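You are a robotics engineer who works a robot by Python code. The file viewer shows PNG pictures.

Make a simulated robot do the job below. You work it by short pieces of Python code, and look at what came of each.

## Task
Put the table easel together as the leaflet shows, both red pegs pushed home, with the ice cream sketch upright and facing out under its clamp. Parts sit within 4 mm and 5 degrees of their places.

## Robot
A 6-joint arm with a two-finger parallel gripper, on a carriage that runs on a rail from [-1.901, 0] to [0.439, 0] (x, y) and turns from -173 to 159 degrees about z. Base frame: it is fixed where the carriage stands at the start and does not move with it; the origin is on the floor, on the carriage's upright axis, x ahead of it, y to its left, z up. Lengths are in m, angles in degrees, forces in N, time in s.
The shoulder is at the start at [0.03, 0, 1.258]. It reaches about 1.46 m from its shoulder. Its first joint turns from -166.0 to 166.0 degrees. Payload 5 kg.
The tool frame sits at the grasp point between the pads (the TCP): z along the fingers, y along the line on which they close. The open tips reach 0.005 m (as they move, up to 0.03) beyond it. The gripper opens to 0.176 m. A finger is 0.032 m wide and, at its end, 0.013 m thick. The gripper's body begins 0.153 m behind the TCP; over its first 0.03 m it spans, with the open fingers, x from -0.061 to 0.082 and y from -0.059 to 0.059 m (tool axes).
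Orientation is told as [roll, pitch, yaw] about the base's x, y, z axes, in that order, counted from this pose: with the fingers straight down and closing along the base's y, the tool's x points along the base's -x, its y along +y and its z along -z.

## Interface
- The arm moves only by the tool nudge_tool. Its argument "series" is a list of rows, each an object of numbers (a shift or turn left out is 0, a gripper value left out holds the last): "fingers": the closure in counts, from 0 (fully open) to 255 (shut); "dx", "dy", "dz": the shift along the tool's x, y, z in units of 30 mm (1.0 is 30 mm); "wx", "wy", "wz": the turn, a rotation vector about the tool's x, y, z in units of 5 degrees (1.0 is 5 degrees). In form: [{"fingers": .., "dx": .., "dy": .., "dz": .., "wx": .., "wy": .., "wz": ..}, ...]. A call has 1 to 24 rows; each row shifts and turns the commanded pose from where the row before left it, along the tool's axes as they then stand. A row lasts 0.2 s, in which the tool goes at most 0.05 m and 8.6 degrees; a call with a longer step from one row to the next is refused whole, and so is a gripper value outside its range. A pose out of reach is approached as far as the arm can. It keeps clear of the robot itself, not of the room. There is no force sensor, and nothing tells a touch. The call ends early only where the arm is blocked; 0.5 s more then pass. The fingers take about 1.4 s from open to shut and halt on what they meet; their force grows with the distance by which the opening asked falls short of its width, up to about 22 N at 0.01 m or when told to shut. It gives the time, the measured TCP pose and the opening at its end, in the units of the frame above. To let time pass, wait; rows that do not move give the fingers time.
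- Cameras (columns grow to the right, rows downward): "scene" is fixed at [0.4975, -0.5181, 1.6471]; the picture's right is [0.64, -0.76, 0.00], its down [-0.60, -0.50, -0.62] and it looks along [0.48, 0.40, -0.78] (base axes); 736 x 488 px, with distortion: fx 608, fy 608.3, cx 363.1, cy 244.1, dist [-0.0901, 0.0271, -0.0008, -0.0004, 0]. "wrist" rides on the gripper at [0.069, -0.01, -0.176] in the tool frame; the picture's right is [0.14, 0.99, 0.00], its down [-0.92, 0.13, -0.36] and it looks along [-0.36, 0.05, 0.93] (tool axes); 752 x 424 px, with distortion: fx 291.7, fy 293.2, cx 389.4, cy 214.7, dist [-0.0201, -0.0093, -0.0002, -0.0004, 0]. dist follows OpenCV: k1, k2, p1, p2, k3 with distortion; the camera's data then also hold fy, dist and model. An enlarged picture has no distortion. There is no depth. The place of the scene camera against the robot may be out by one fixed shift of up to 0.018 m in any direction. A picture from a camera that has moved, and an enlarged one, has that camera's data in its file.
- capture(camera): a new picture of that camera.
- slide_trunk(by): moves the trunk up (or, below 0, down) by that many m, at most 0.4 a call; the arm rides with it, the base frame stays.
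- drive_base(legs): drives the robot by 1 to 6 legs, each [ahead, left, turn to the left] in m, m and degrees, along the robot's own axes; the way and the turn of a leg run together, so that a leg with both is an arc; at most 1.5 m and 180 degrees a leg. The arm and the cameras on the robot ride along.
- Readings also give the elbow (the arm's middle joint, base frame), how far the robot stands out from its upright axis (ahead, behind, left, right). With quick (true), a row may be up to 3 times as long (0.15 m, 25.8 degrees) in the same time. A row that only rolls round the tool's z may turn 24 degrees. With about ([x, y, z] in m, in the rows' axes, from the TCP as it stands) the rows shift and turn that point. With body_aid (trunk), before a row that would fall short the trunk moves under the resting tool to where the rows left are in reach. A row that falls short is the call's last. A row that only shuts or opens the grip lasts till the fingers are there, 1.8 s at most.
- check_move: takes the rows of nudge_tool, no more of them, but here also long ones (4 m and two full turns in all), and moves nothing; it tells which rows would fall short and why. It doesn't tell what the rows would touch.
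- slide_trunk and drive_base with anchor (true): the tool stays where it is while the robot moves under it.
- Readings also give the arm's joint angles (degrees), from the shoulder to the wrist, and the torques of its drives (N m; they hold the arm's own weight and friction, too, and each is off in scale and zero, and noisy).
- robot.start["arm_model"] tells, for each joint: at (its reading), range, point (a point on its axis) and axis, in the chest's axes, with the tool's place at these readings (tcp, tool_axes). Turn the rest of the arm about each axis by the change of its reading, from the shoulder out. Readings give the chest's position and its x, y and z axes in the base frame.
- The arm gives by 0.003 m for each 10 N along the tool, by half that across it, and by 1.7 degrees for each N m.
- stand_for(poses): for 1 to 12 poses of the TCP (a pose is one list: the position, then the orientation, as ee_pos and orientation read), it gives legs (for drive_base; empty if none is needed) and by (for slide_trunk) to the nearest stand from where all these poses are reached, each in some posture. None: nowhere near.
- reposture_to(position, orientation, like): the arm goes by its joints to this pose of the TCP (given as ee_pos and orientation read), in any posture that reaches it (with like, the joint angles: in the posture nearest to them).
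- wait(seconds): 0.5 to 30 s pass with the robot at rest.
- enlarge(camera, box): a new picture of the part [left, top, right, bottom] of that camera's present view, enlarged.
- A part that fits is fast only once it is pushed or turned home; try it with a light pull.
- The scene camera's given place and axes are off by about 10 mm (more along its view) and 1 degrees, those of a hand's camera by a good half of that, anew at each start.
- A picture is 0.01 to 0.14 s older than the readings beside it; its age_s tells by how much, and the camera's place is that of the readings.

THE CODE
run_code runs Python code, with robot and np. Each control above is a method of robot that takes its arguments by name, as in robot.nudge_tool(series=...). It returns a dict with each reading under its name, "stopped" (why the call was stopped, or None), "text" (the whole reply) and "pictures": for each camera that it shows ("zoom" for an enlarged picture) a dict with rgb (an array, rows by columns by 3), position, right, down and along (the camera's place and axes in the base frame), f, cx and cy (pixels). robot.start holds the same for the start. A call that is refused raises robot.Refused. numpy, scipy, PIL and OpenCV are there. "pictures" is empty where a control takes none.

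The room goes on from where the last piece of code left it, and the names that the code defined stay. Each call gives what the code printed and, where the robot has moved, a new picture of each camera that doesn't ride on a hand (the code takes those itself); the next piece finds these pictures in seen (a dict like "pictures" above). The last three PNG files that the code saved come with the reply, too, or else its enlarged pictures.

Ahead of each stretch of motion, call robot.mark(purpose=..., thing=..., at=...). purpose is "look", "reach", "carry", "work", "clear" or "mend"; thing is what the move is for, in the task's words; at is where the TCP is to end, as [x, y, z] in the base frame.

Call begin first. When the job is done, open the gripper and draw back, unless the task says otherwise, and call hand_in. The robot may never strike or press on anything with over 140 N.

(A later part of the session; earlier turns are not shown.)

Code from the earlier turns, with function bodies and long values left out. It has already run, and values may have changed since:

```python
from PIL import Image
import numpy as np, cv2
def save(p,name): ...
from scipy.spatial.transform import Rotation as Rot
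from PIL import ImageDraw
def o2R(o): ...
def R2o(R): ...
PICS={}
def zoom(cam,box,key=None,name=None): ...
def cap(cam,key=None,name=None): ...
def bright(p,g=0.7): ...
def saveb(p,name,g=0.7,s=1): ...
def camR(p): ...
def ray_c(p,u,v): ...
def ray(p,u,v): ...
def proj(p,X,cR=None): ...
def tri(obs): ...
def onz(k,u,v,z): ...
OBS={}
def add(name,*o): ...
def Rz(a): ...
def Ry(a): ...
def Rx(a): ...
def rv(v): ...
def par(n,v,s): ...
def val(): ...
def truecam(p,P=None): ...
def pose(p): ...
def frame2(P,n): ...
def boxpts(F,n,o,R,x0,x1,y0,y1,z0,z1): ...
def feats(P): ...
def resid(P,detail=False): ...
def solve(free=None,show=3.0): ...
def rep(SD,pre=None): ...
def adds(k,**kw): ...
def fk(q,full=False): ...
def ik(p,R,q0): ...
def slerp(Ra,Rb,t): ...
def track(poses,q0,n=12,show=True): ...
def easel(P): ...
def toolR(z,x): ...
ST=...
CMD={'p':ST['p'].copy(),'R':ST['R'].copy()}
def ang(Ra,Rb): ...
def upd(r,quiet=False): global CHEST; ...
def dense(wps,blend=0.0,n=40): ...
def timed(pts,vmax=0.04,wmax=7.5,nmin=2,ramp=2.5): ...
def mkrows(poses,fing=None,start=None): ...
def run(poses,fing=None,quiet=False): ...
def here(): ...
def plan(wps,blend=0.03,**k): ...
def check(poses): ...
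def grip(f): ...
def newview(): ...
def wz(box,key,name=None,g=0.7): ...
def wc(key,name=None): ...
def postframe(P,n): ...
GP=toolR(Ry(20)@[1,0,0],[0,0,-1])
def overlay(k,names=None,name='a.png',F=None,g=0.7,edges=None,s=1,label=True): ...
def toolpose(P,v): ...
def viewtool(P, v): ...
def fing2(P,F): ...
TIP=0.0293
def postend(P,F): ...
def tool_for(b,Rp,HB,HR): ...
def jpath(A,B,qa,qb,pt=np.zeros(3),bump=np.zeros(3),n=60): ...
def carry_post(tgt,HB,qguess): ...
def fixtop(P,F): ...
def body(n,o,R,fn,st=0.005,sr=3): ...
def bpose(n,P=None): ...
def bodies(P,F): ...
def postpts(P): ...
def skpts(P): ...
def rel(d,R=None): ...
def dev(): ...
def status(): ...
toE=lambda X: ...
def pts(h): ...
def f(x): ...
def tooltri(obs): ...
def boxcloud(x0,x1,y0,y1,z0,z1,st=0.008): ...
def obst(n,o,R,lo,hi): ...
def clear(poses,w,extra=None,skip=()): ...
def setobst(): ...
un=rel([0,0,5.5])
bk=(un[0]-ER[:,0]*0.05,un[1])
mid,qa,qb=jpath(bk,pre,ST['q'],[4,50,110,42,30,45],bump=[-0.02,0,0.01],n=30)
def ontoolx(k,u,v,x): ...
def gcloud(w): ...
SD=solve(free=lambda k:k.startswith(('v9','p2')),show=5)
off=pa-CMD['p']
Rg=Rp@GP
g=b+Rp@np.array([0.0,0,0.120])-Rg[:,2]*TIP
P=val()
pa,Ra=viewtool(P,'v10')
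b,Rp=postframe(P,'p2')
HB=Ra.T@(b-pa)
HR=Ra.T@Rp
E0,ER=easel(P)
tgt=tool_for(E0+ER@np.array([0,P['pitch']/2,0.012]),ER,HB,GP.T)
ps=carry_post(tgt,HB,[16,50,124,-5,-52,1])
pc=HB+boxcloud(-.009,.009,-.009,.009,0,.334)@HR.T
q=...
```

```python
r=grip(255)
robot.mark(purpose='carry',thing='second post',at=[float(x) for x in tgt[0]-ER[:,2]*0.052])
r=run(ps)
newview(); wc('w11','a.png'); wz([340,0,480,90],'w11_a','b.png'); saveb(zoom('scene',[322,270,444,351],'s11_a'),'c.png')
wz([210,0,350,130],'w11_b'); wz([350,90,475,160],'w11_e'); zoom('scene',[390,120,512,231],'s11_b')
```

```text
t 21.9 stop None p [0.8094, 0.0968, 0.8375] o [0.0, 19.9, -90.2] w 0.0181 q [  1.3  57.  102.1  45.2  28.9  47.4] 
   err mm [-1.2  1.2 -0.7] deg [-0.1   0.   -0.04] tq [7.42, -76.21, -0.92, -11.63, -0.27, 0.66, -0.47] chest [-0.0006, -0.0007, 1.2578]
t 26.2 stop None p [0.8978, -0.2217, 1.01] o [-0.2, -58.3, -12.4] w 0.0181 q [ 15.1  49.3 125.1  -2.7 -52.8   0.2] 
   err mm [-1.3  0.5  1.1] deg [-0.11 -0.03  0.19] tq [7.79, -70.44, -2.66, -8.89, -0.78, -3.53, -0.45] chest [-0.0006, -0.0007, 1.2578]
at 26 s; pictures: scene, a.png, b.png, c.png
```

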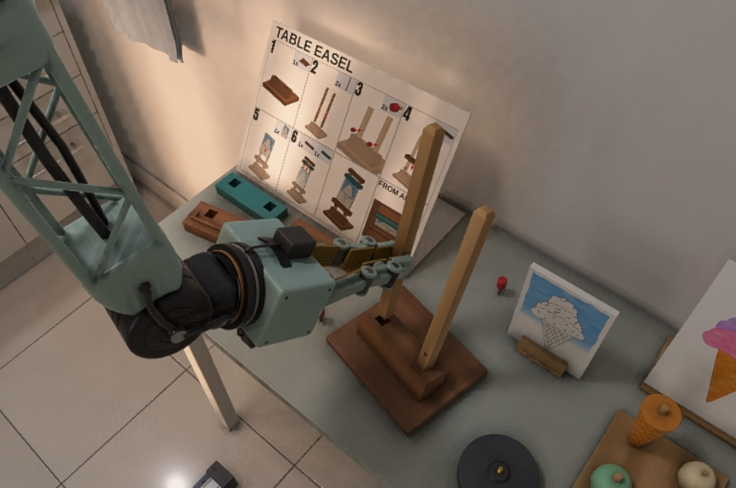

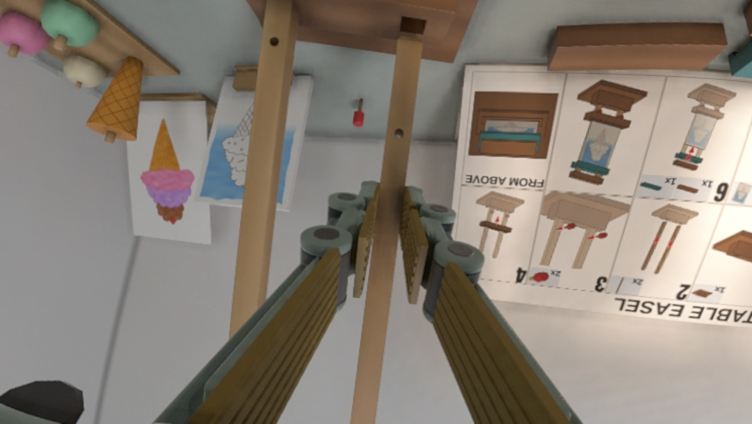

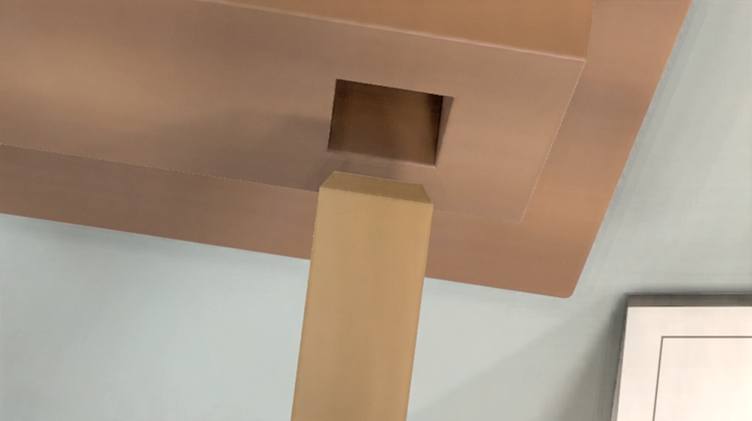

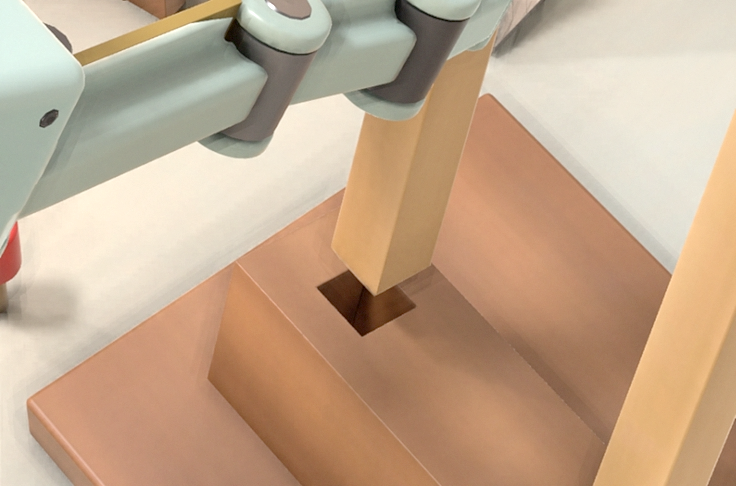

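```python
P=val(); pa,Ra=viewtool(P,'v11'); body('h11',pa+Ra@HB,Ra@HR,postpts)
body('pR',E0+ER@np.array([0,-P['pitch']/2,-0.04]),ER,postpts,0.001,0.5)
F=feats(val())
overlay('w11_b',['bkRA','bkRB','bkRD','bkD','bkC','pRH'],'a.png',F); overlay('w11_e',['h11H'],'b.png',F); overlay('s11_b',[n+k for n in('h11','pR') for k in 'ADCabcd'],'c.png',F,label=False)
```

```text
at 26 s; pictures: a.png, b.png, c.png
```

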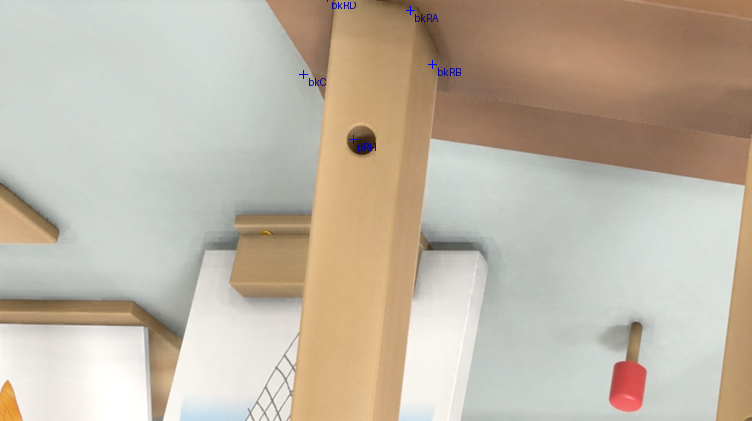

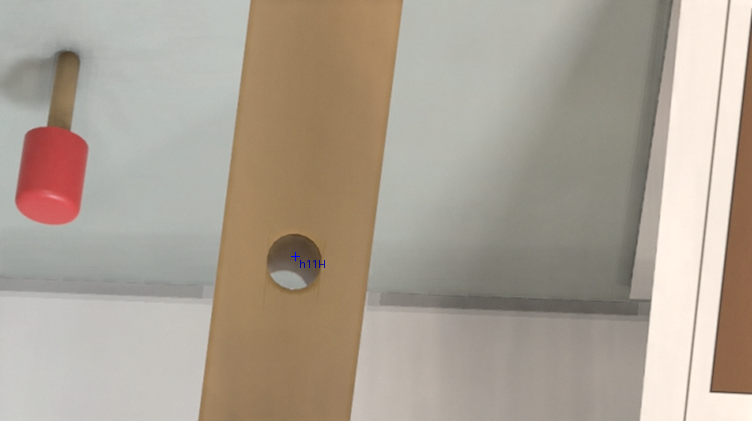

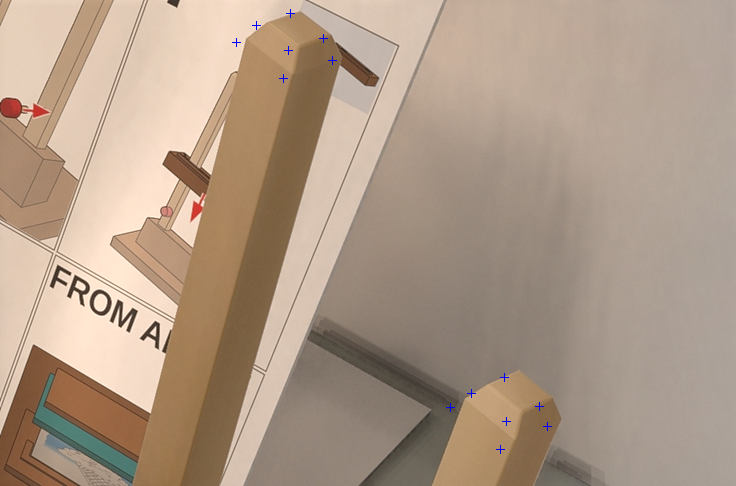

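```python
adds('w11_a',bkLD=(336,79),bkLA=(454,97),bkLB=(436,166),bkLC=(328,149),bkA=(585,60),bkB=(521,221,2),baB=(570,298,3),h11D0=(319,187),h11A0=(433,204),h11d0=(334,171),h11a0=(422,185))
adds('w11_e',h11H=(294,262),g2T=(47,207,2),g20=(68,58,2)); adds('w11_b',pRH=(361,140),skD0=(206,251,2),skA0=(480,252,2))
adds('s11_a',h11A0=(332,246,2),h11D0=(376,295,2),h11C0=(431,264,2),bkLA=(317,287),bkLC=(416,307),bkLD=(362,336),bkA=(236,262),bkA0=(208,377))
adds('s11_b',h11A=(246,38,2),h11D=(293,75,2),h11C=(341,58,2),h11b=(300,11,2),h11c=(333,36,2),pRA=(466,401,2),pRD=(514,441,2),pRC=(561,419,2),pRb=(519,370,2),pRc=(553,399,2))
OBS['baC0']=[]; OBS['tbC0']=[]
SD=solve(show=4); rep(SD,('zt','fz','w_','s_','p','b','lean','h11','g','v11','sk'))
P=val(); E0,ER=easel(P); b,Rp=bpose('h11'); print('foot in easel',ER.T@(b-E0)*1000-[0,P['pitch']*500,0],'rot',Rot.from_matrix(ER.T@Rp).as_rotvec(degrees=True))
b,Rp=bpose('pR'); print('post R',ER.T@(b-E0)*1000,'rot',Rot.from_matrix(ER.T@Rp).as_rotvec(degrees=True))
status()
```

```text
rms 0.56 652
   ('p2A', 'w0_postA', array([1., 5.]))
   ('p2D', 's_postB', array([5.2, 1.2]))
   ('f2Rm', 's2_f', array([-4.2, -0.3]))
s_tx=5.92±1.33; s_rx=0.17±0.07; w_tx=1.88±0.30; w_rx=0.16±0.05; s_ty=-10.05±1.20; s_ry=-0.23±0.07; w_ty=-1.19±0.37; w_ry=-0.38±0.06; s_tz=2.45±1.26; s_rz=0.83±0.07; w_tz=-0.68±0.52; w_rz=0.38±0.07; zt=801.46±0.74; pitch=95.98±0.17; bax=892.35±0.84; bay=-269.52±0.37; baa=-12.67±0.09; baw=158.33±1.00; bal=198.21±0.77; bah=19.08±0.54; bkx=-6.22±0.52; bkz=61.98±0.40; bkw=43.24±0.24; bkl=149.38±0.31; lean=11.95±0.20; bhx=0.11±0.12; bhs=18.28±0.09; p1x=756.18±0.32; p1y=57.74±0.35; p1a=1.57±0.07; p2x=811.08±0.33; p2y=59.37±0.36; p2a=-0.09±0.08; pw=17.98±0.10; pl=334.10±0.55; pc=4.08±0.11; ph=69.91±0.18; g1x=861.47±0.55; g1y=-121.79±0.40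; g2x=1089.75±1.24; g2y=-318.28±0.53; gl=40.13±0.38; fz42=29.08±0.74; pe=13.88±0.15; pct=5.92±0.17; pet=12.37±0.21; skw=129.13±0.49; skh=179.42±1.02; skt=9.18±0.57; sk_tx=4.94±1.30; sk_rx=-0.04±0.19; sk_ty=-2.82±0.77; sk_ry=-0.08±0.32; sk_tz=1.12±1.06; sk_rz=-0.12±0.28; v11_tx=-0.03±0.33; v11_rx=-0.06±0.05; v11_ty=-0.55±0.30; v11_ry=-0.03±0.05; v11_tz=0.19±0.33; v11_rz=-0.05±0.05; h11_tx=0.92±0.74; h11_rx=0.03±0.12; h11_ty=-0.94±0.34; h11_ry=0.14±0.13; h11_tz=0.73±0.55; h11_rz=-0.04±0.77; pR_tx=0.39±0.84; pR_rx=-0.03±0.17; pR_ty=0.22±0.61; pR_ry=0.87±0.18; pR_tz=-0.16±0.57; pR_rz=0.02±0.47
foot in easel [ 0.1008 -0.7988 12.7686] rot [-0.1134 -0.288   0.0946]
post R [  0.0744 -48.0826 -39.7319] rot [-0.0074  0.6769 -0.0716]
  cam-tool in easel [-28.4667  48.1377 142.3427]  dev [-0.622   0.4657 -0.4644] rot [-0.05 -0.07  0.23]
at 26 s; pictures: none, as the robot has not moved
```

```python
ps=plan([rel([0,0.7,-8]),rel([0,0.7,-56.5])],blend=0.004,vmax=0.008,ramp=3)
r=run(ps); status()
newview(); wc('w12','a.png'); wz([340,40,480,150],'w12_a','b.png'); wz([210,60,350,170],'w12_b','c.png')
```

```text
t 28.6 stop None p [0.8871, -0.2192, 0.9572] o [0.1, -59.1, -12.5] w 0.0181 q [ 15.2  54.5 125.5  -2.6 -59.    0. ] 
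   err mm [-0.7 -0.3  3.6] deg [-0.14 -0.84  0.35] tq [8.18, -59.17, -1.93, -1.67, -0.68, 1.11, -0.61] chest [-0.001, -0.0005, 1.2579]
  cam-tool in easel [-29.0581  47.9246  88.8204]  dev [-1.2134 -0.4474  2.5132] rot [-0.06 -0.68  0.11]
at 29 s; pictures: scene, a.png, b.png, c.png
```

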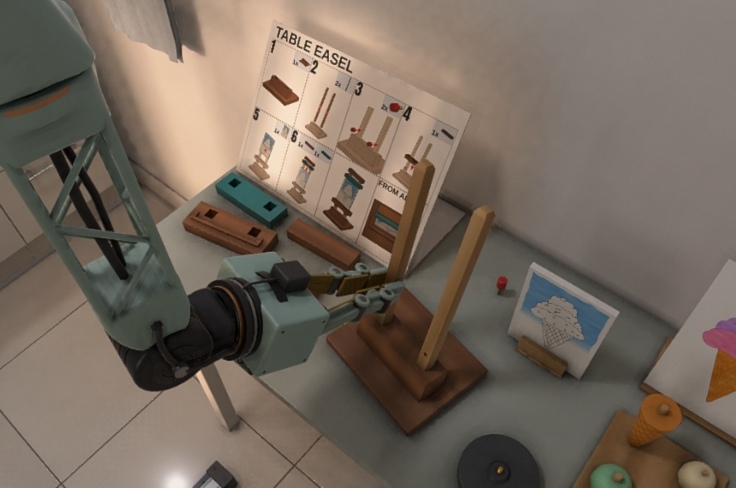

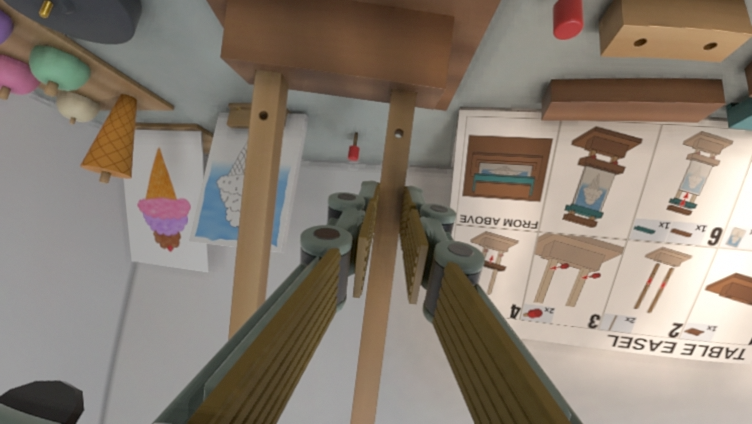

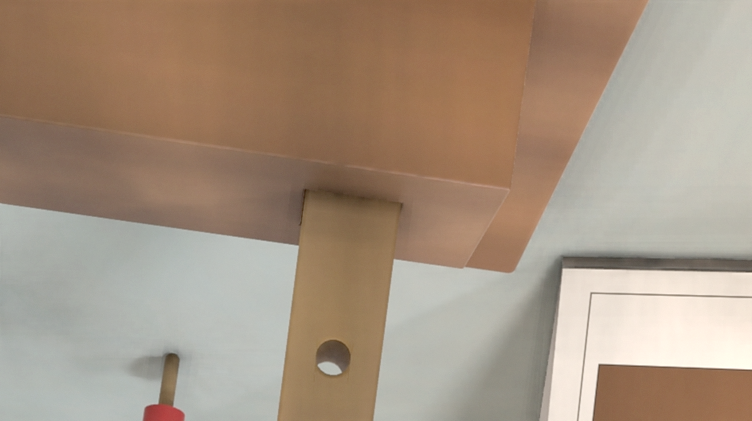

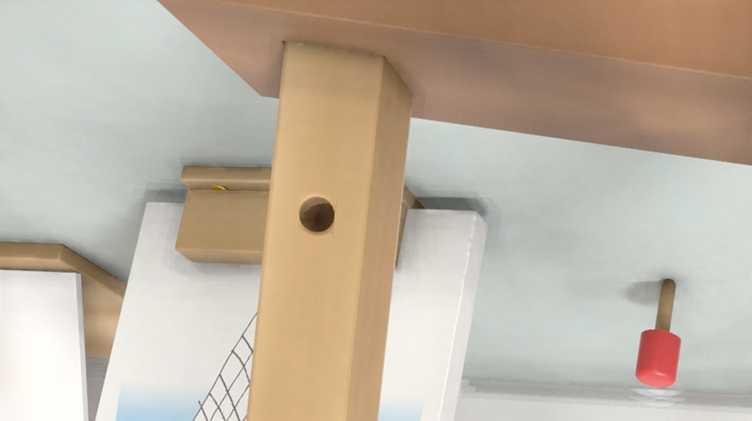

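```python
adds('w12_a',bkLD=(304,189),bkLA=(403,203),bkA=(510,188),bkB=(464,267),baB=(513,272,3),g20=(171,360,2))
adds('w12_b',pRH=(317,214),bkRD=(284,41,2),bkRB=(413,94,2),bkC=(261,95,2),skD0=(147,203,2),skA0=(476,211,2),g2T=(657,376,2),g20=(668,286,2))
SD=solve(show=5); P=val(); E0,ER=easel(P)
def crop(k,box,name,s=4,draw=None,g=0.7):
    p=PICS[k]; x0,y0,x1,y1=[int(v) for v in box]; im=Image.fromarray(bright(p,g)).crop((x0,y0,x1,y1)); im=im.resize((im.width*s,im.height*s),Image.BICUBIC); d=ImageDraw.Draw(im)
    for X,col in (draw or []):
        q=(proj(p,X)-[x0,y0]+0.5)*s-0.5
        for u,v in q: d.ellipse([u-1,v-1,u+1,v+1],fill=col)
    if name: im.save(name)
    return im
def circ(c,ax,r,n=28):
    ax=np.array(ax,float); a=np.cross(ax,[0.3,0.9,0.1]); a/=np.linalg.norm(a); b=np.cross(ax,a); t=np.linspace(0,2*np.pi,n,endpoint=False)
    return np.array(c)+r*(np.outer(np.cos(t),a)+np.outer(np.sin(t),b))
PEG=dict(rk=0.008,lk=0.02,rp=0.003,lp=0.02)
def pegdraw(tip,ax):
    ax=np.array(ax,float) # ax from tip towards the knob
    return [(circ(tip,ax,PEG['rp'],16),(0,0,255)),(circ(tip+ax*PEG['lp'],ax,PEG['rk']),(0,255,0)),(circ(tip+ax*(PEG['lp']+PEG['lk']),ax,PEG['rk']),(0,255,255))]
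def hcat(ims,name):
    W=sum(i.width for i in ims);H=max(i.height for i in ims); o=Image.new('RGB',(W,H)); x=0
    for i in ims: o.paste(i,(x,0)); x+=i.width
    o.save(name)
F=feats(P)
hcat([crop('w5_e',[375,105,485,305],None,4,pegdraw(F['g20'],[0,0,1])),crop('w2_d',[505,240,640,421],None,4,pegdraw(F['g10'],[0,0,1])),crop('s_postB',[525,70,620,205],None,5,pegdraw(F['g10'],[0,0,1]))],'a.png')
b,Rp=bpose('h5'); crop('w5_e',[240,235,345,335],'b.png',7,[(circ(F['h5H'],Rp[:,0],0.0033),(0,0,255))])
crop('w8_l4',[395,345,485,395],'c.png',1)
Image.fromarray(bright(PICS['w8_l4'])[::-1,::-1]).crop((260,25,380,95)).resize((960,560),Image.BICUBIC).save('c.png')
```

```text
rms 0.58 680
   ('p2D', 's_postB', array([5.1, 1.2]))
at 29 s; pictures: a.png, b.png, c.png
```

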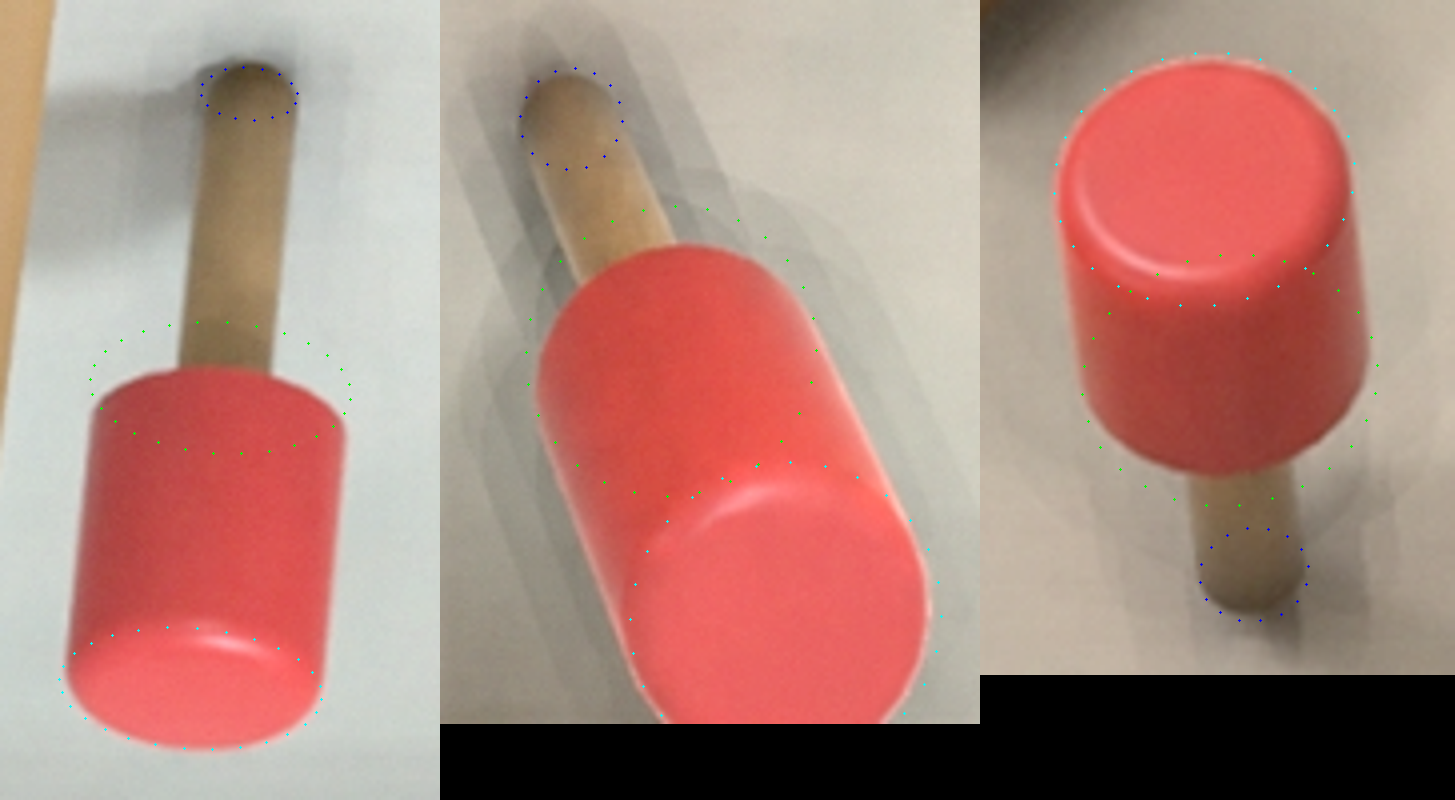

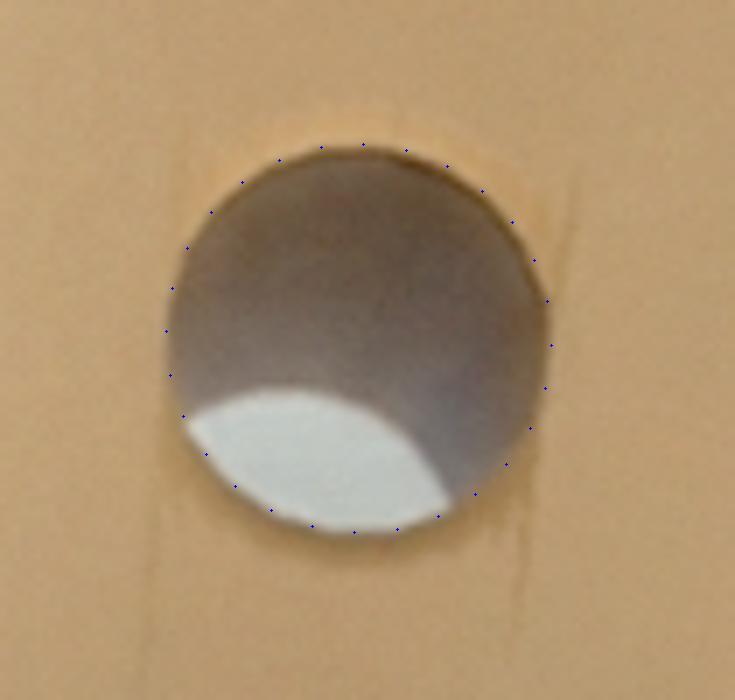

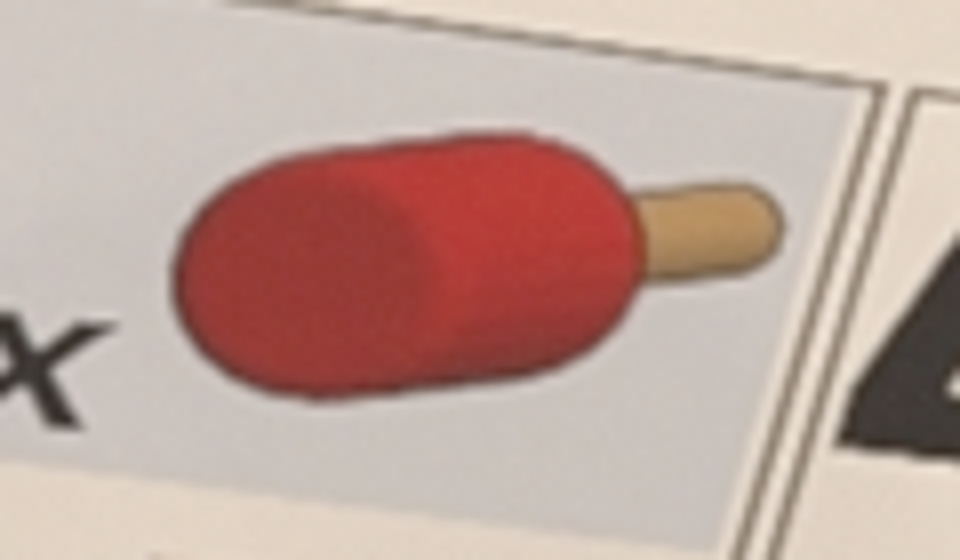

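```python
PEG.update(lk=0.018,lp=0.022)
setobst(); obst('postL',E0,ER,[-.009,.039,0],[.012,.057,.294]); obst('postR',E0,ER,[-.009,-.057,0],[.012,-.039,.294])
GG=toolR(Ry(-5)@[1,0,0],[0,0,-1])     # tool axes in the peg's frame (x towards the pin tip)
def pegframe(n,yaw):
    P=val(); x=np.array([0,0,-1.]); z=Rz(yaw)@[1,0,0]; return np.array([P[n+'x'],P[n+'y'],P['zt']]),np.c_[x,np.cross(z,x),z]
t0,Rk=pegframe('g1',-12.7); Rg=Rk@GG; g=t0+[0,0,0.0258]-Rg[:,2]*TIP; pre=(g+[0,0,0.035],Rg); print(g,R2o(Rg))
un=rel([0,0,3.0]); bk=(un[0]-ER[:,0]*0.05,un[1])
hi=(pre[0]+[0,0,0.02],Rg)
mid,qa,qb=jpath(bk,hi,ST['q'],[8,50,100,0,20,5],bump=[-0.02,0,0.01],n=30); print(qa,qb)
ps=timed(dense([un]+mid+[pre],0.03)); clear(ps,0.038); clear([(g,Rg)],0.03); print(len(ps))
print(ik(g,Rg,qb))
```

```text
[ 0.8591 -0.1213  0.8561] [  0.   -5.  -12.7]
[ 15.1698  52.8145 131.42    -2.3113 -62.4736  -0.1977] [ 8.1181 51.4136 98.6139 -0.9424 24.9971  5.4188]
{'table': (59, 10, (16, 19, 30)), 'ba': (40, 10, (16, -34, 30)), 'ho': (33, 10, (0, 34, 30)), 'block': (33, 10, (-16, -34, 30)), 'g1': (22, 10, (5, -19, 30)), 'postR': (49, 0, (-19, -48, -10)), 'postL': (10, 0, (0, -19, 30))}
{'table': (24, 0, (16, 15, 30)), 'ba': (9, 0, (16, -30, 30)), 'ho': (8, 0, (0, 30, 30)), 'block': (26, 0, (-19, -44, -10)), 'g1': (5, 0, (5, -15, 20)), 'postL': (40, 0, (-61, -59, -153))}
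11
(array([ 8.1181, 55.4438, 98.1782, -1.0913, 21.4032,  5.5807]), np.float64(1.1102230246251565e-13))
at 29 s; pictures: none, as the robot has not moved
```

```python
robot.mark(purpose='clear',thing='second post',at=[float(x) for x in bk[0]])
r=run([un,un,un],fing=[255,200,200])
robot.mark(purpose='reach',thing='first red peg',at=[float(x) for x in g])
ps=timed(dense([here()]+mid+[pre],0.03),wmax=7); check(ps)
r=run(ps,fing=[200]*5+[208]*(len(ps)-5))
newview(); wc('w13','a.png'); wz([325,165,455,305],'w13_a','b.png'); saveb(zoom('scene',[270,255,392,336],'s13_a'),'c.png')
```

```text
t 29.7 stop None p [0.8868, -0.2201, 0.9568] o [-0.2, -58.2, -12.4] w 0.0386 q [ 15.2  54.2 125.3  -2.5 -57.8  -0.1] 
   err mm [-1.7 -1.   0.2] deg [-0.09  0.07  0.19] tq [7.86, -69.41, -3.84, -7.7, -0.81, -2.99, -0.41] chest [-0.0007, -0.0007, 1.2578]
12 rows: every row is in reach
t 32.5 stop None p [0.8594, -0.1205, 0.8909] o [-0.1, -4.9, -12.5] w 0.0325 q [ 8.  52.9 98.6 -1.3 23.7  5.7] 
   err mm [ 0.3  0.8 -0.2] deg [-0.08  0.12  0.19] tq [7.63, -76.49, -2.35, -13.03, -0.57, -0.51, -0.2] chest [-0.0004, -0.0008, 1.2578]
at 33 s; pictures: scene, a.png, b.png, c.png
```

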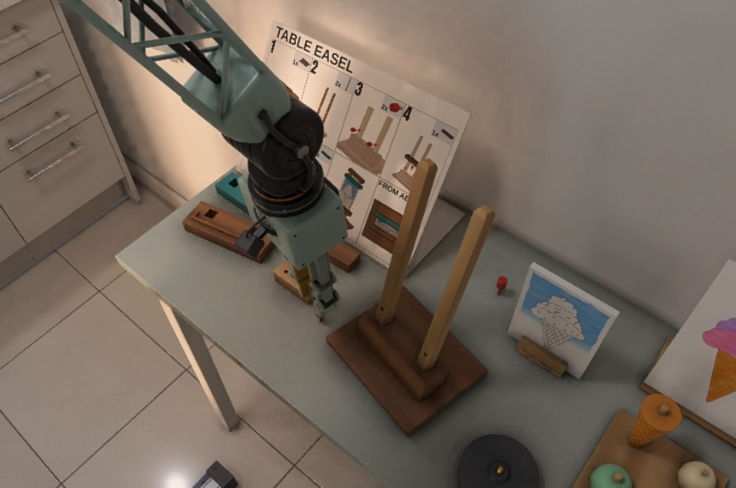

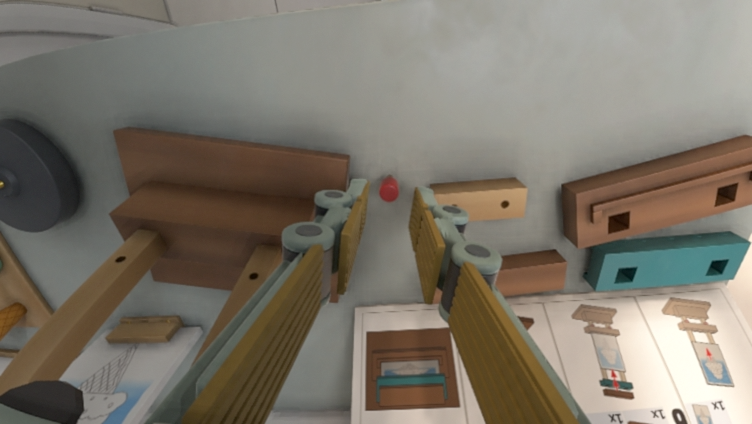

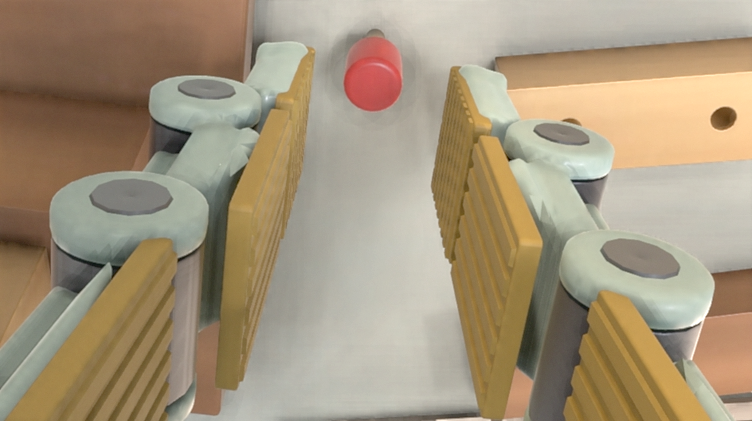

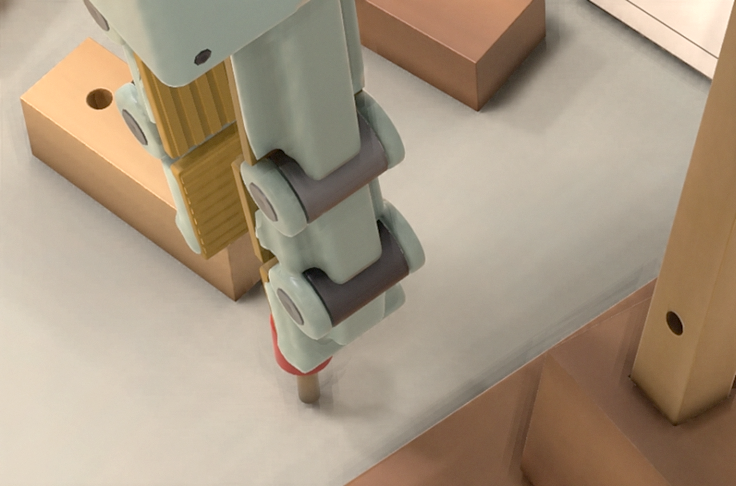

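```python
P=val(); body('pL',E0+ER@np.array([0,P['pitch']/2,-0.04]),ER,postpts,0.001,0.6); F=feats(val())
wz([90,195,300,300],'w13_b'); zoom('scene',[360,290,482,371],'s13_b'); zoom('scene',[395,150,517,231],'s13_c')
hcat([crop('w13_a',[325,15,425,125],None,6,pegdraw(F['g10'],[0,0,1])),crop('s13_a',[260,320,360,420],None,6,pegdraw(F['g10'],[0,0,1]))],'a.png')
overlay('w13_b',['pLH','pRH','bkD','bkRD','bkRA','bkLD'],'b.png',F,label=False); overlay('s13_b',['pLH','pRH','bkD','bkRD','bkRA','bkLD','bkLA','bkLC'],'c.png',F,label=False)
for k in('w13_b','s13_b'): print(k,[proj(PICS[k],F[n])[0].round(1) for n in('pLH','pRH')])
```

```text
w13_b [array([595.7, 299.5]), array([123. , 249.1])]
s13_b [array([133. , 114.7]), array([392.5, 384.8])]
at 33 s; pictures: a.png, b.png, c.png
```

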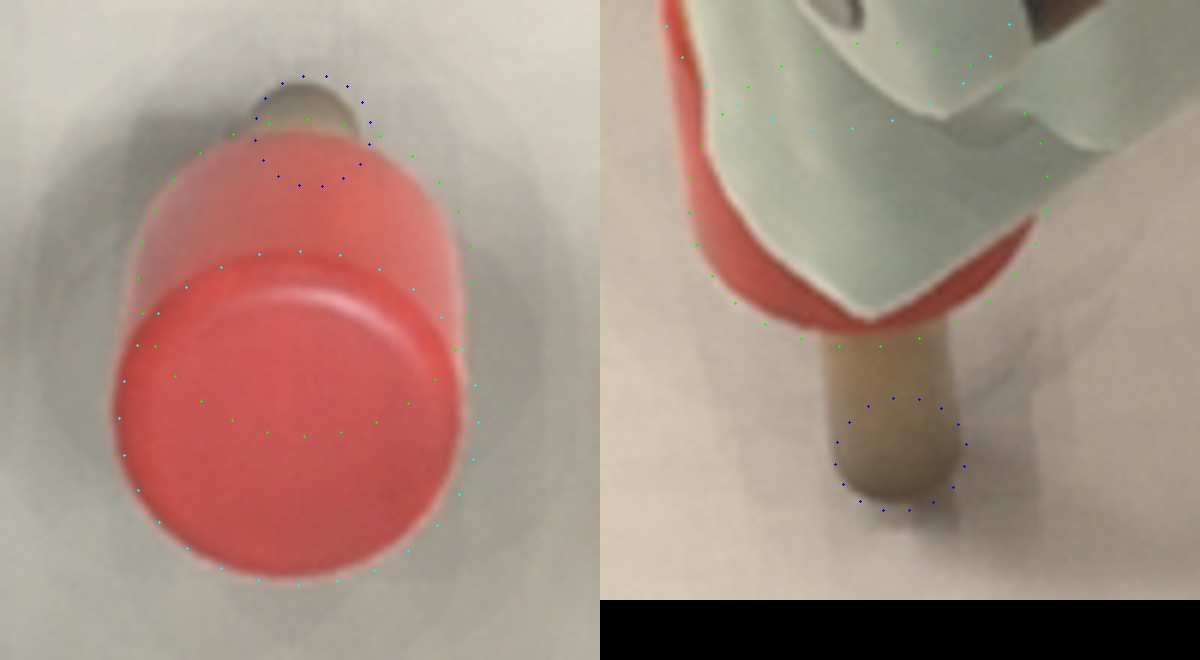

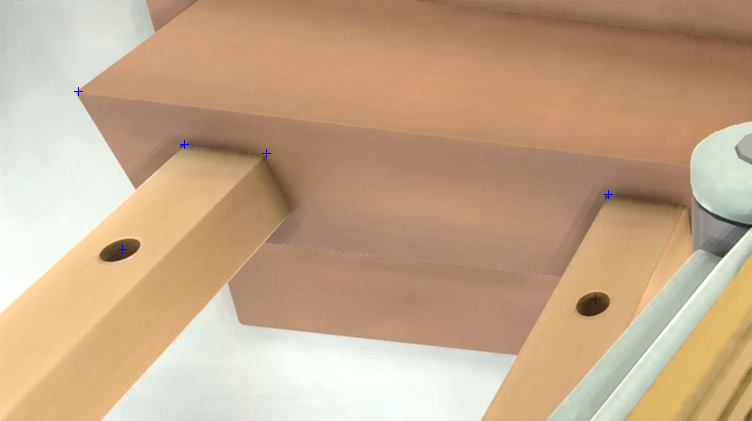

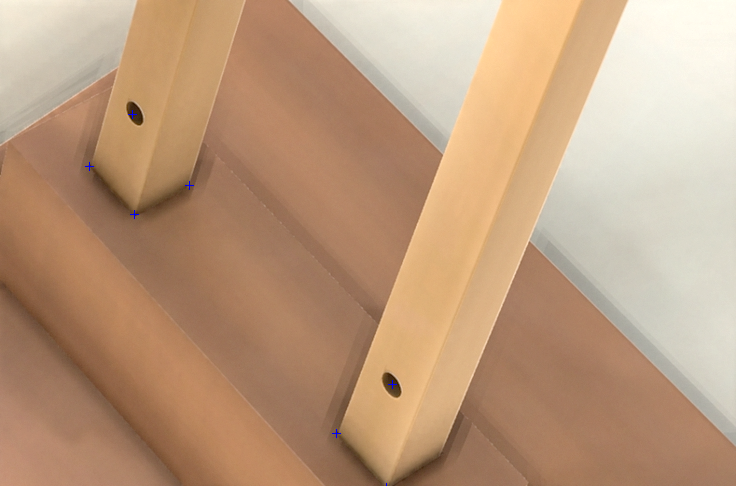

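```python
adds('w13_a',g1T=(372.4,84.0,1),g10=(375.5,37.5,1.5),hoL=(723,117),hoD0=(496,57))
adds('w13_b',pRH=(120,249.5),pLH=(593,303.5),bkD=(77,92,2),baC=(241,324,3)); adds('s13_b',pLH=(134.7,113),pRH=(391.5,384.5))
saveb(PICS['s13_c'],'c.png')
SD=solve(show=5); rep(SD,('g1','v13','w_','zt'))
P=val(); E0,ER=easel(P); pa,Ra=viewtool(P,'v13'); off=pa-CMD['p']; print('off',off*1000)
t0,Rk=pegframe('g1',-12.7); g=t0+[0,0,0.0258]-Rg[:,2]*TIP
r=run(plan([(g-off,Rg)],vmax=0.015))
newview(); wc('w14'); wz([325,165,455,305],'w14_a','a.png'); saveb(zoom('scene',[270,255,392,336],'s14_a'),'b.png')
P=val(); pa,Ra=viewtool(P,'v14'); print('knob top in tool',Ra.T@(feats(P)['g1T']-pa)*1000)
```

```text
rms 0.57 700
w_tx=1.91±0.28; w_rx=0.17±0.05; w_ty=-1.20±0.31; w_ry=-0.38±0.05; w_tz=-0.33±0.39; w_rz=0.38±0.05; zt=800.98±0.52; g1x=861.59±0.39; g1y=-122.00±0.30; v13_tx=0.01±0.29; v13_rx=0.03±0.05; v13_ty=0.23±0.29; v13_ry=0.00±0.05; v13_tz=0.00±0.31; v13_rz=-0.00±0.05
off [ 0.3158  0.9463 -0.2404]
t 33.9 stop None p [0.8569, -0.1229, 0.855] o [-0.1, -5.0, -12.5] w 0.0325 q [ 8.2 55.4 98.5 -1.3 21.1  5.5] 
   err mm [-1.9 -0.5 -1.2] deg [-0.1   0.02  0.19] tq [8.23, -75.48, -4.02, -13.92, -0.71, -0.41, -0.56] chest [-0.0006, -0.0007, 1.2578]
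knob top in tool [-2.3136  0.81   15.3694]
at 34 s; pictures: scene, c.png, a.png, b.png
```

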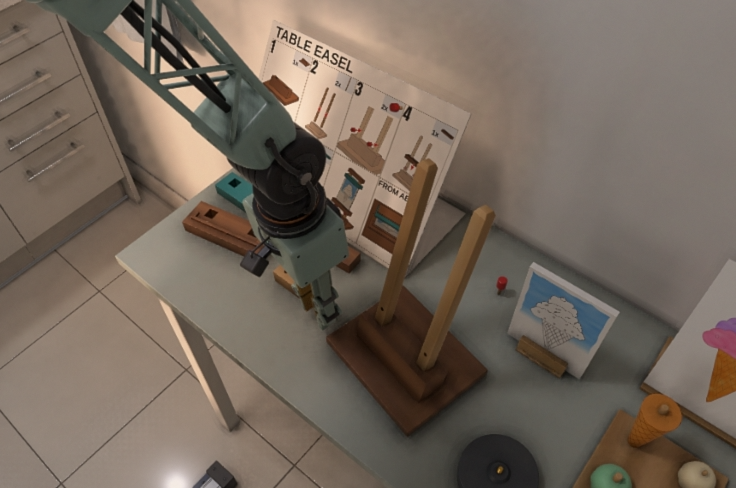

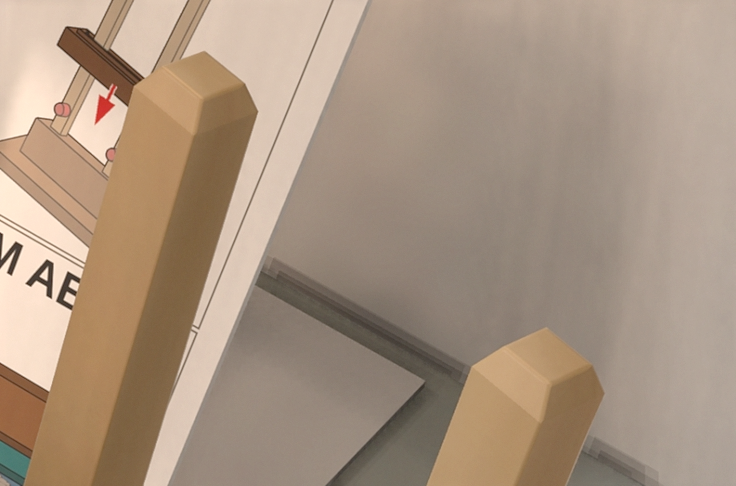

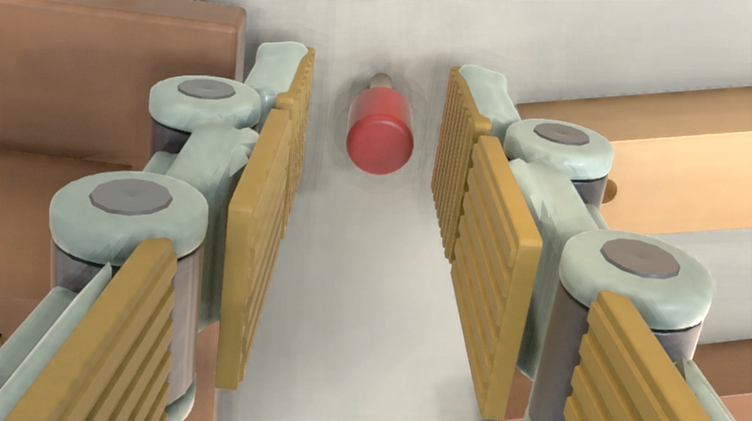

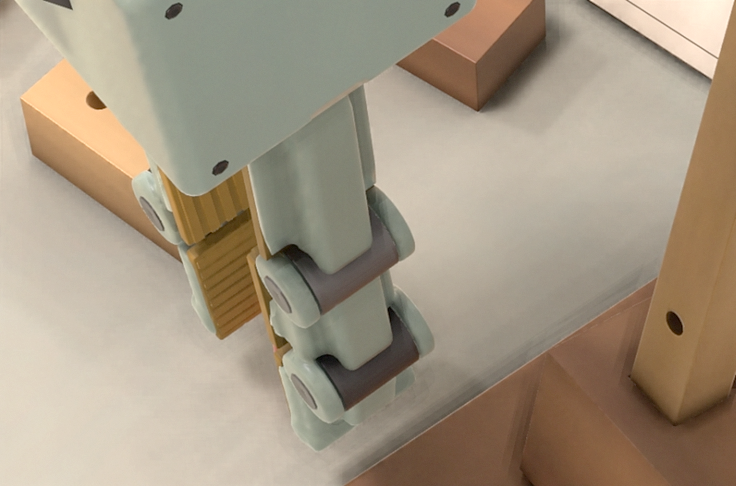

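```python
def cnt(w): return 255*(1-w/0.176)
h=(CMD['p']+CMD['R'][:,1]*0.0005,CMD['R'])
r=run([h]*6,fing=[cnt(.026),cnt(.021),cnt(.017),cnt(.012),255,255])
newview(); wc('w15'); wz([325,165,455,305],'w15_a','a.png'); saveb(zoom('scene',[270,255,392,336],'s15_a'),'b.png')
F=feats(val())
hcat([crop('w14_a',[320,55,440,185],None,5,pegdraw(F['g10'],[0,0,1])),crop('w15_a',[320,55,440,185],None,5,pegdraw(F['g10'],[0,0,1]))],'c.png')
```

```text
t 36.1 stop None p [0.8569, -0.1229, 0.8552] o [-0.1, -5.0, -12.7] w 0.016 q [ 8.2 55.4 98.6 -1.3 21.   5.5] 
   err mm [-2. -1. -1.] deg [-0.1   0.02 -0.01] tq [7.44, -75.99, -3.0, -14.55, -0.74, -0.37, -0.1] chest [-0.0006, -0.0007, 1.2578]
at 36 s; pictures: scene, a.png, b.png, c.png
```

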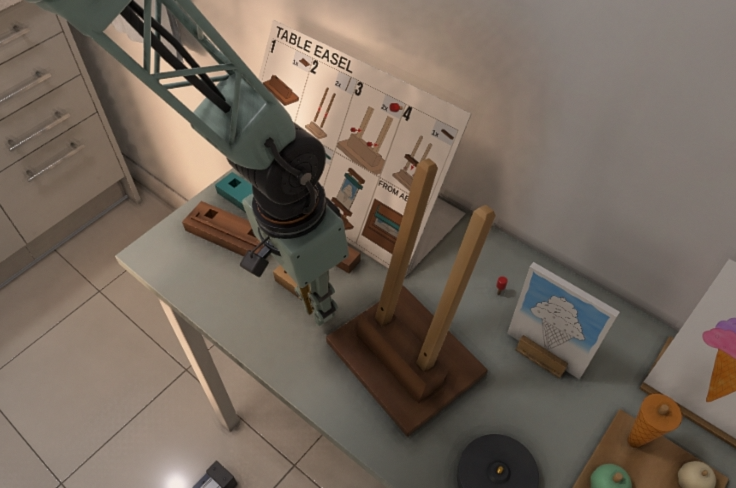

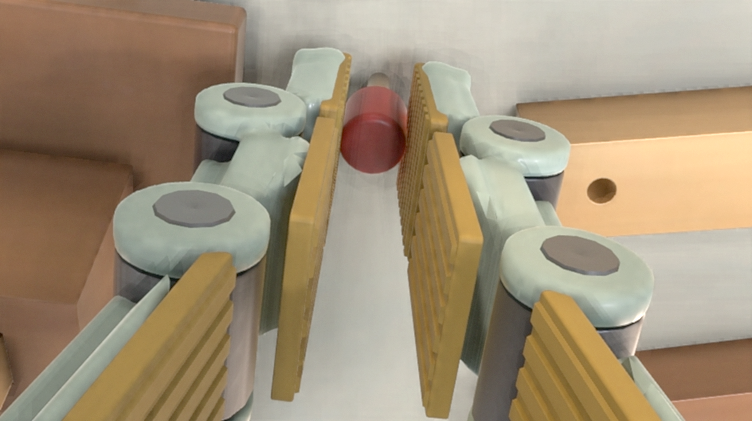

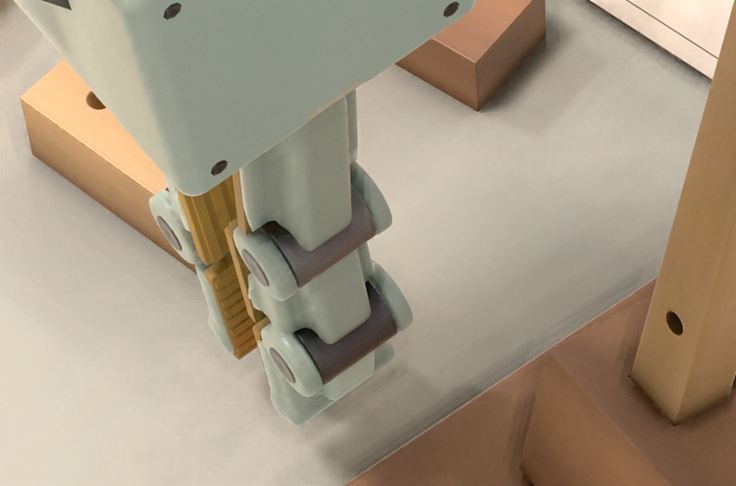

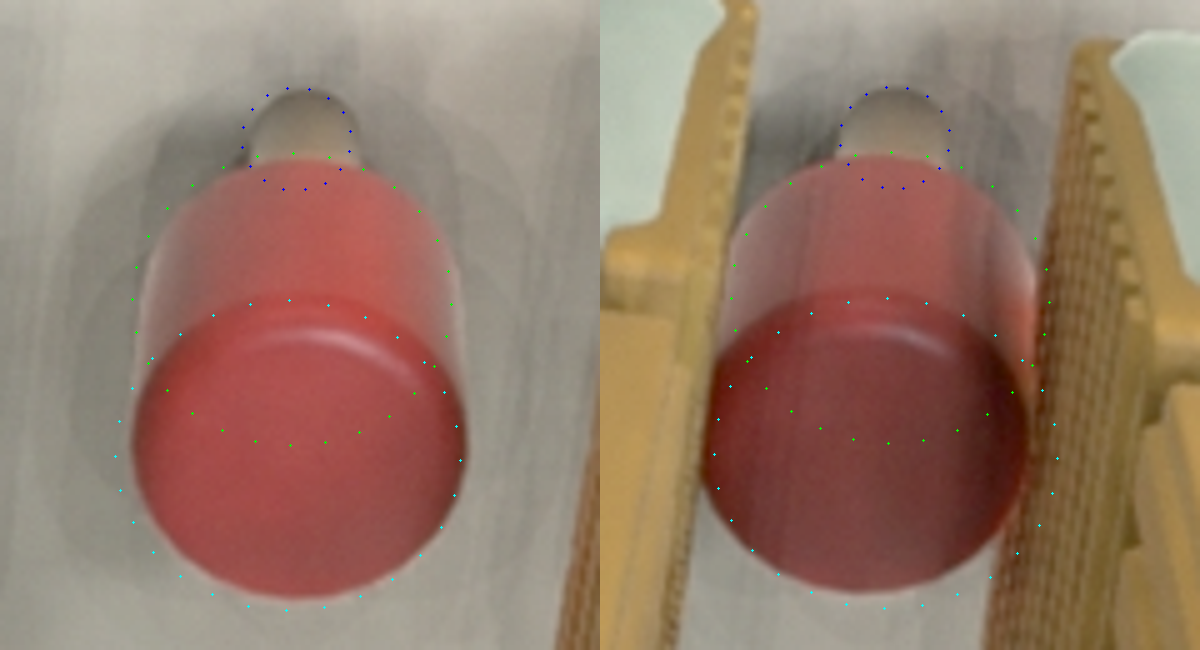

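```python
adds('s13_c',pLA=(133,89,2),pLD=(191,136,2),pLC=(258,111,2),pLb=(206,51,2),pLc=(246,83,2),pRA=(470,367,2),pRD=(543,421,2),pRC=(605,393,2),pRb=(547,327,2),pRc=(593,365,2))
SD=solve(free=lambda k:k.startswith(('pL','pR')),show=5)
P=val(); F=feats(P); E0,ER=easel(P)
for n in('pL','pR'):
    b,Rp=bpose(n); print(n,ER.T@(b-E0)*1000,'rot',Rot.from_matrix(ER.T@Rp).as_rotvec(degrees=True),'hole',ER.T@(F[n+'H']-E0)*1000)
pa,Ra=viewtool(P,'v15'); t0,Rk=pegframe('g1',-12.7); HB=Ra.T@(t0-pa); print(HB); HB[1]=0
b,RL=bpose('pL'); tgt=tool_for(F['pLH']-RL[:,0]*0.012,RL,HB,GG.T)
lift=(CMD['p']+[0,0,0.04],CMD['R']); far=(tgt[0]-RL[:,0]*0.035,tgt[1])
mid,qa,qb=jpath(lift,far,ST['q'],[15,60,125,-2,-85,0],pt=HB,bump=[-0.01,0,0.02],n=30); print(qa,qb)
ps=plan(mid+[tgt],blend=0.02,wmax=7.5); pc=HB+boxcloud(-.04,0,-.004,.004,-.004,.004,.004)@GG
clear(ps[2:],0.016,pc,skip=('g1',)); check(ps); clear([(tgt[0]+RL[:,0]*0.034,tgt[1])],0.016,skip=('g1',))
```

```text
rms 0.58 720
pL [ -0.4369  47.9051 -39.6191] rot [-0.0315  0.7803 -0.0781] hole [-8.4793 47.9552 30.4547]
pR [ -0.4949 -48.0757 -39.6246] rot [-0.0308  0.8408  0.0189] hole [ -8.4634 -48.0409  30.4577]
[0.0011 0.0007 0.0552]
[ 8.1502 52.457  98.6284 -0.9746 23.9391  5.4234] [  15.7023   73.5949  133.2922   -3.1139 -109.1014   -1.4658]
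{'table': (51, 0, (5, -4, 55)), 'ba': (41, 0, (5, -4, 55)), 'ho': (49, 0, (1, 4, 55)), 'block': (26, 12, (16, 23, 30)), 'postL': (11, 12, (-3, 4, 56))}
15 rows: every row is in reach
{'table': (29, 0, (100, 20, -165)), 'ba': (58, 0, (16, 23, 30)), 'block': (13, 0, (16, 23, 20)), 'postL': (1, 0, (16, 8, 30))}
at 36 s; pictures: scene
```

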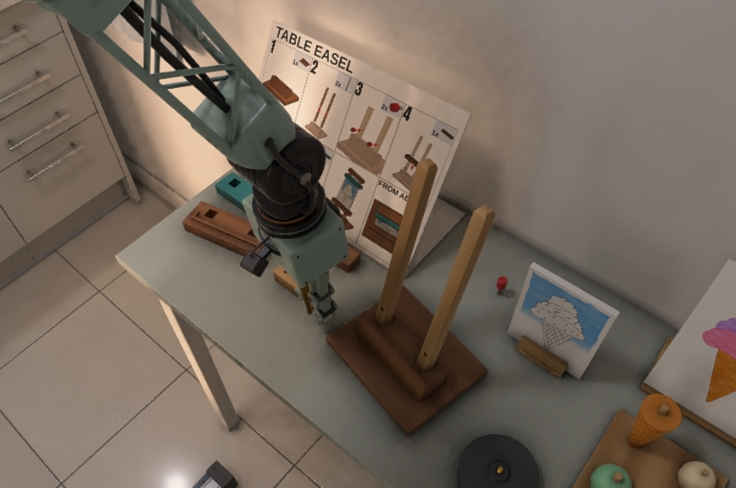

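```python
zt=val()['zt']; e=[onz('w2_a',106,29,zt),onz('w2_a',47,420,zt),onz('w0',250,166,zt),onz('w0',60,143,zt),onz('w13',200,27,zt)]; print(np.array(e))
if min(x[0] for x in e)>0.70:
    robot.mark(purpose='carry',thing='first red peg',at=[float(x) for x in tgt[0]+RL[:,0]*0.034])
    r=run(ps)
    newview(); wc('w16','a.png'); wz([330,150,455,220],'w16_a','b.png'); saveb(zoom('scene',[322,270,444,351],'s16_a'),'c.png')
```

```text
[[ 0.7259  0.2581  0.801 ]
 [ 0.726   0.1336  0.801 ]
 [ 0.722  -0.1486  0.801 ]
 [ 0.7222 -0.4468  0.801 ]
 [ 0.7278 -0.2573  0.801 ]]
t 39.5 stop None p [0.8304, -0.2056, 0.9045] o [0.3, -82.6, -12.7] w 0.0157 q [  15.8   73.4  129.1   -3.4 -105.    -1.3] 
   err mm [-0.2  0.8 -1. ] deg [ 0.01 -0.35  0.33] tq [6.92, -68.39, -3.47, 2.08, -0.7, -4.0, -0.42] chest [-0.0006, -0.0006, 1.2579]
at 40 s; pictures: scene, a.png, b.png, c.png
```

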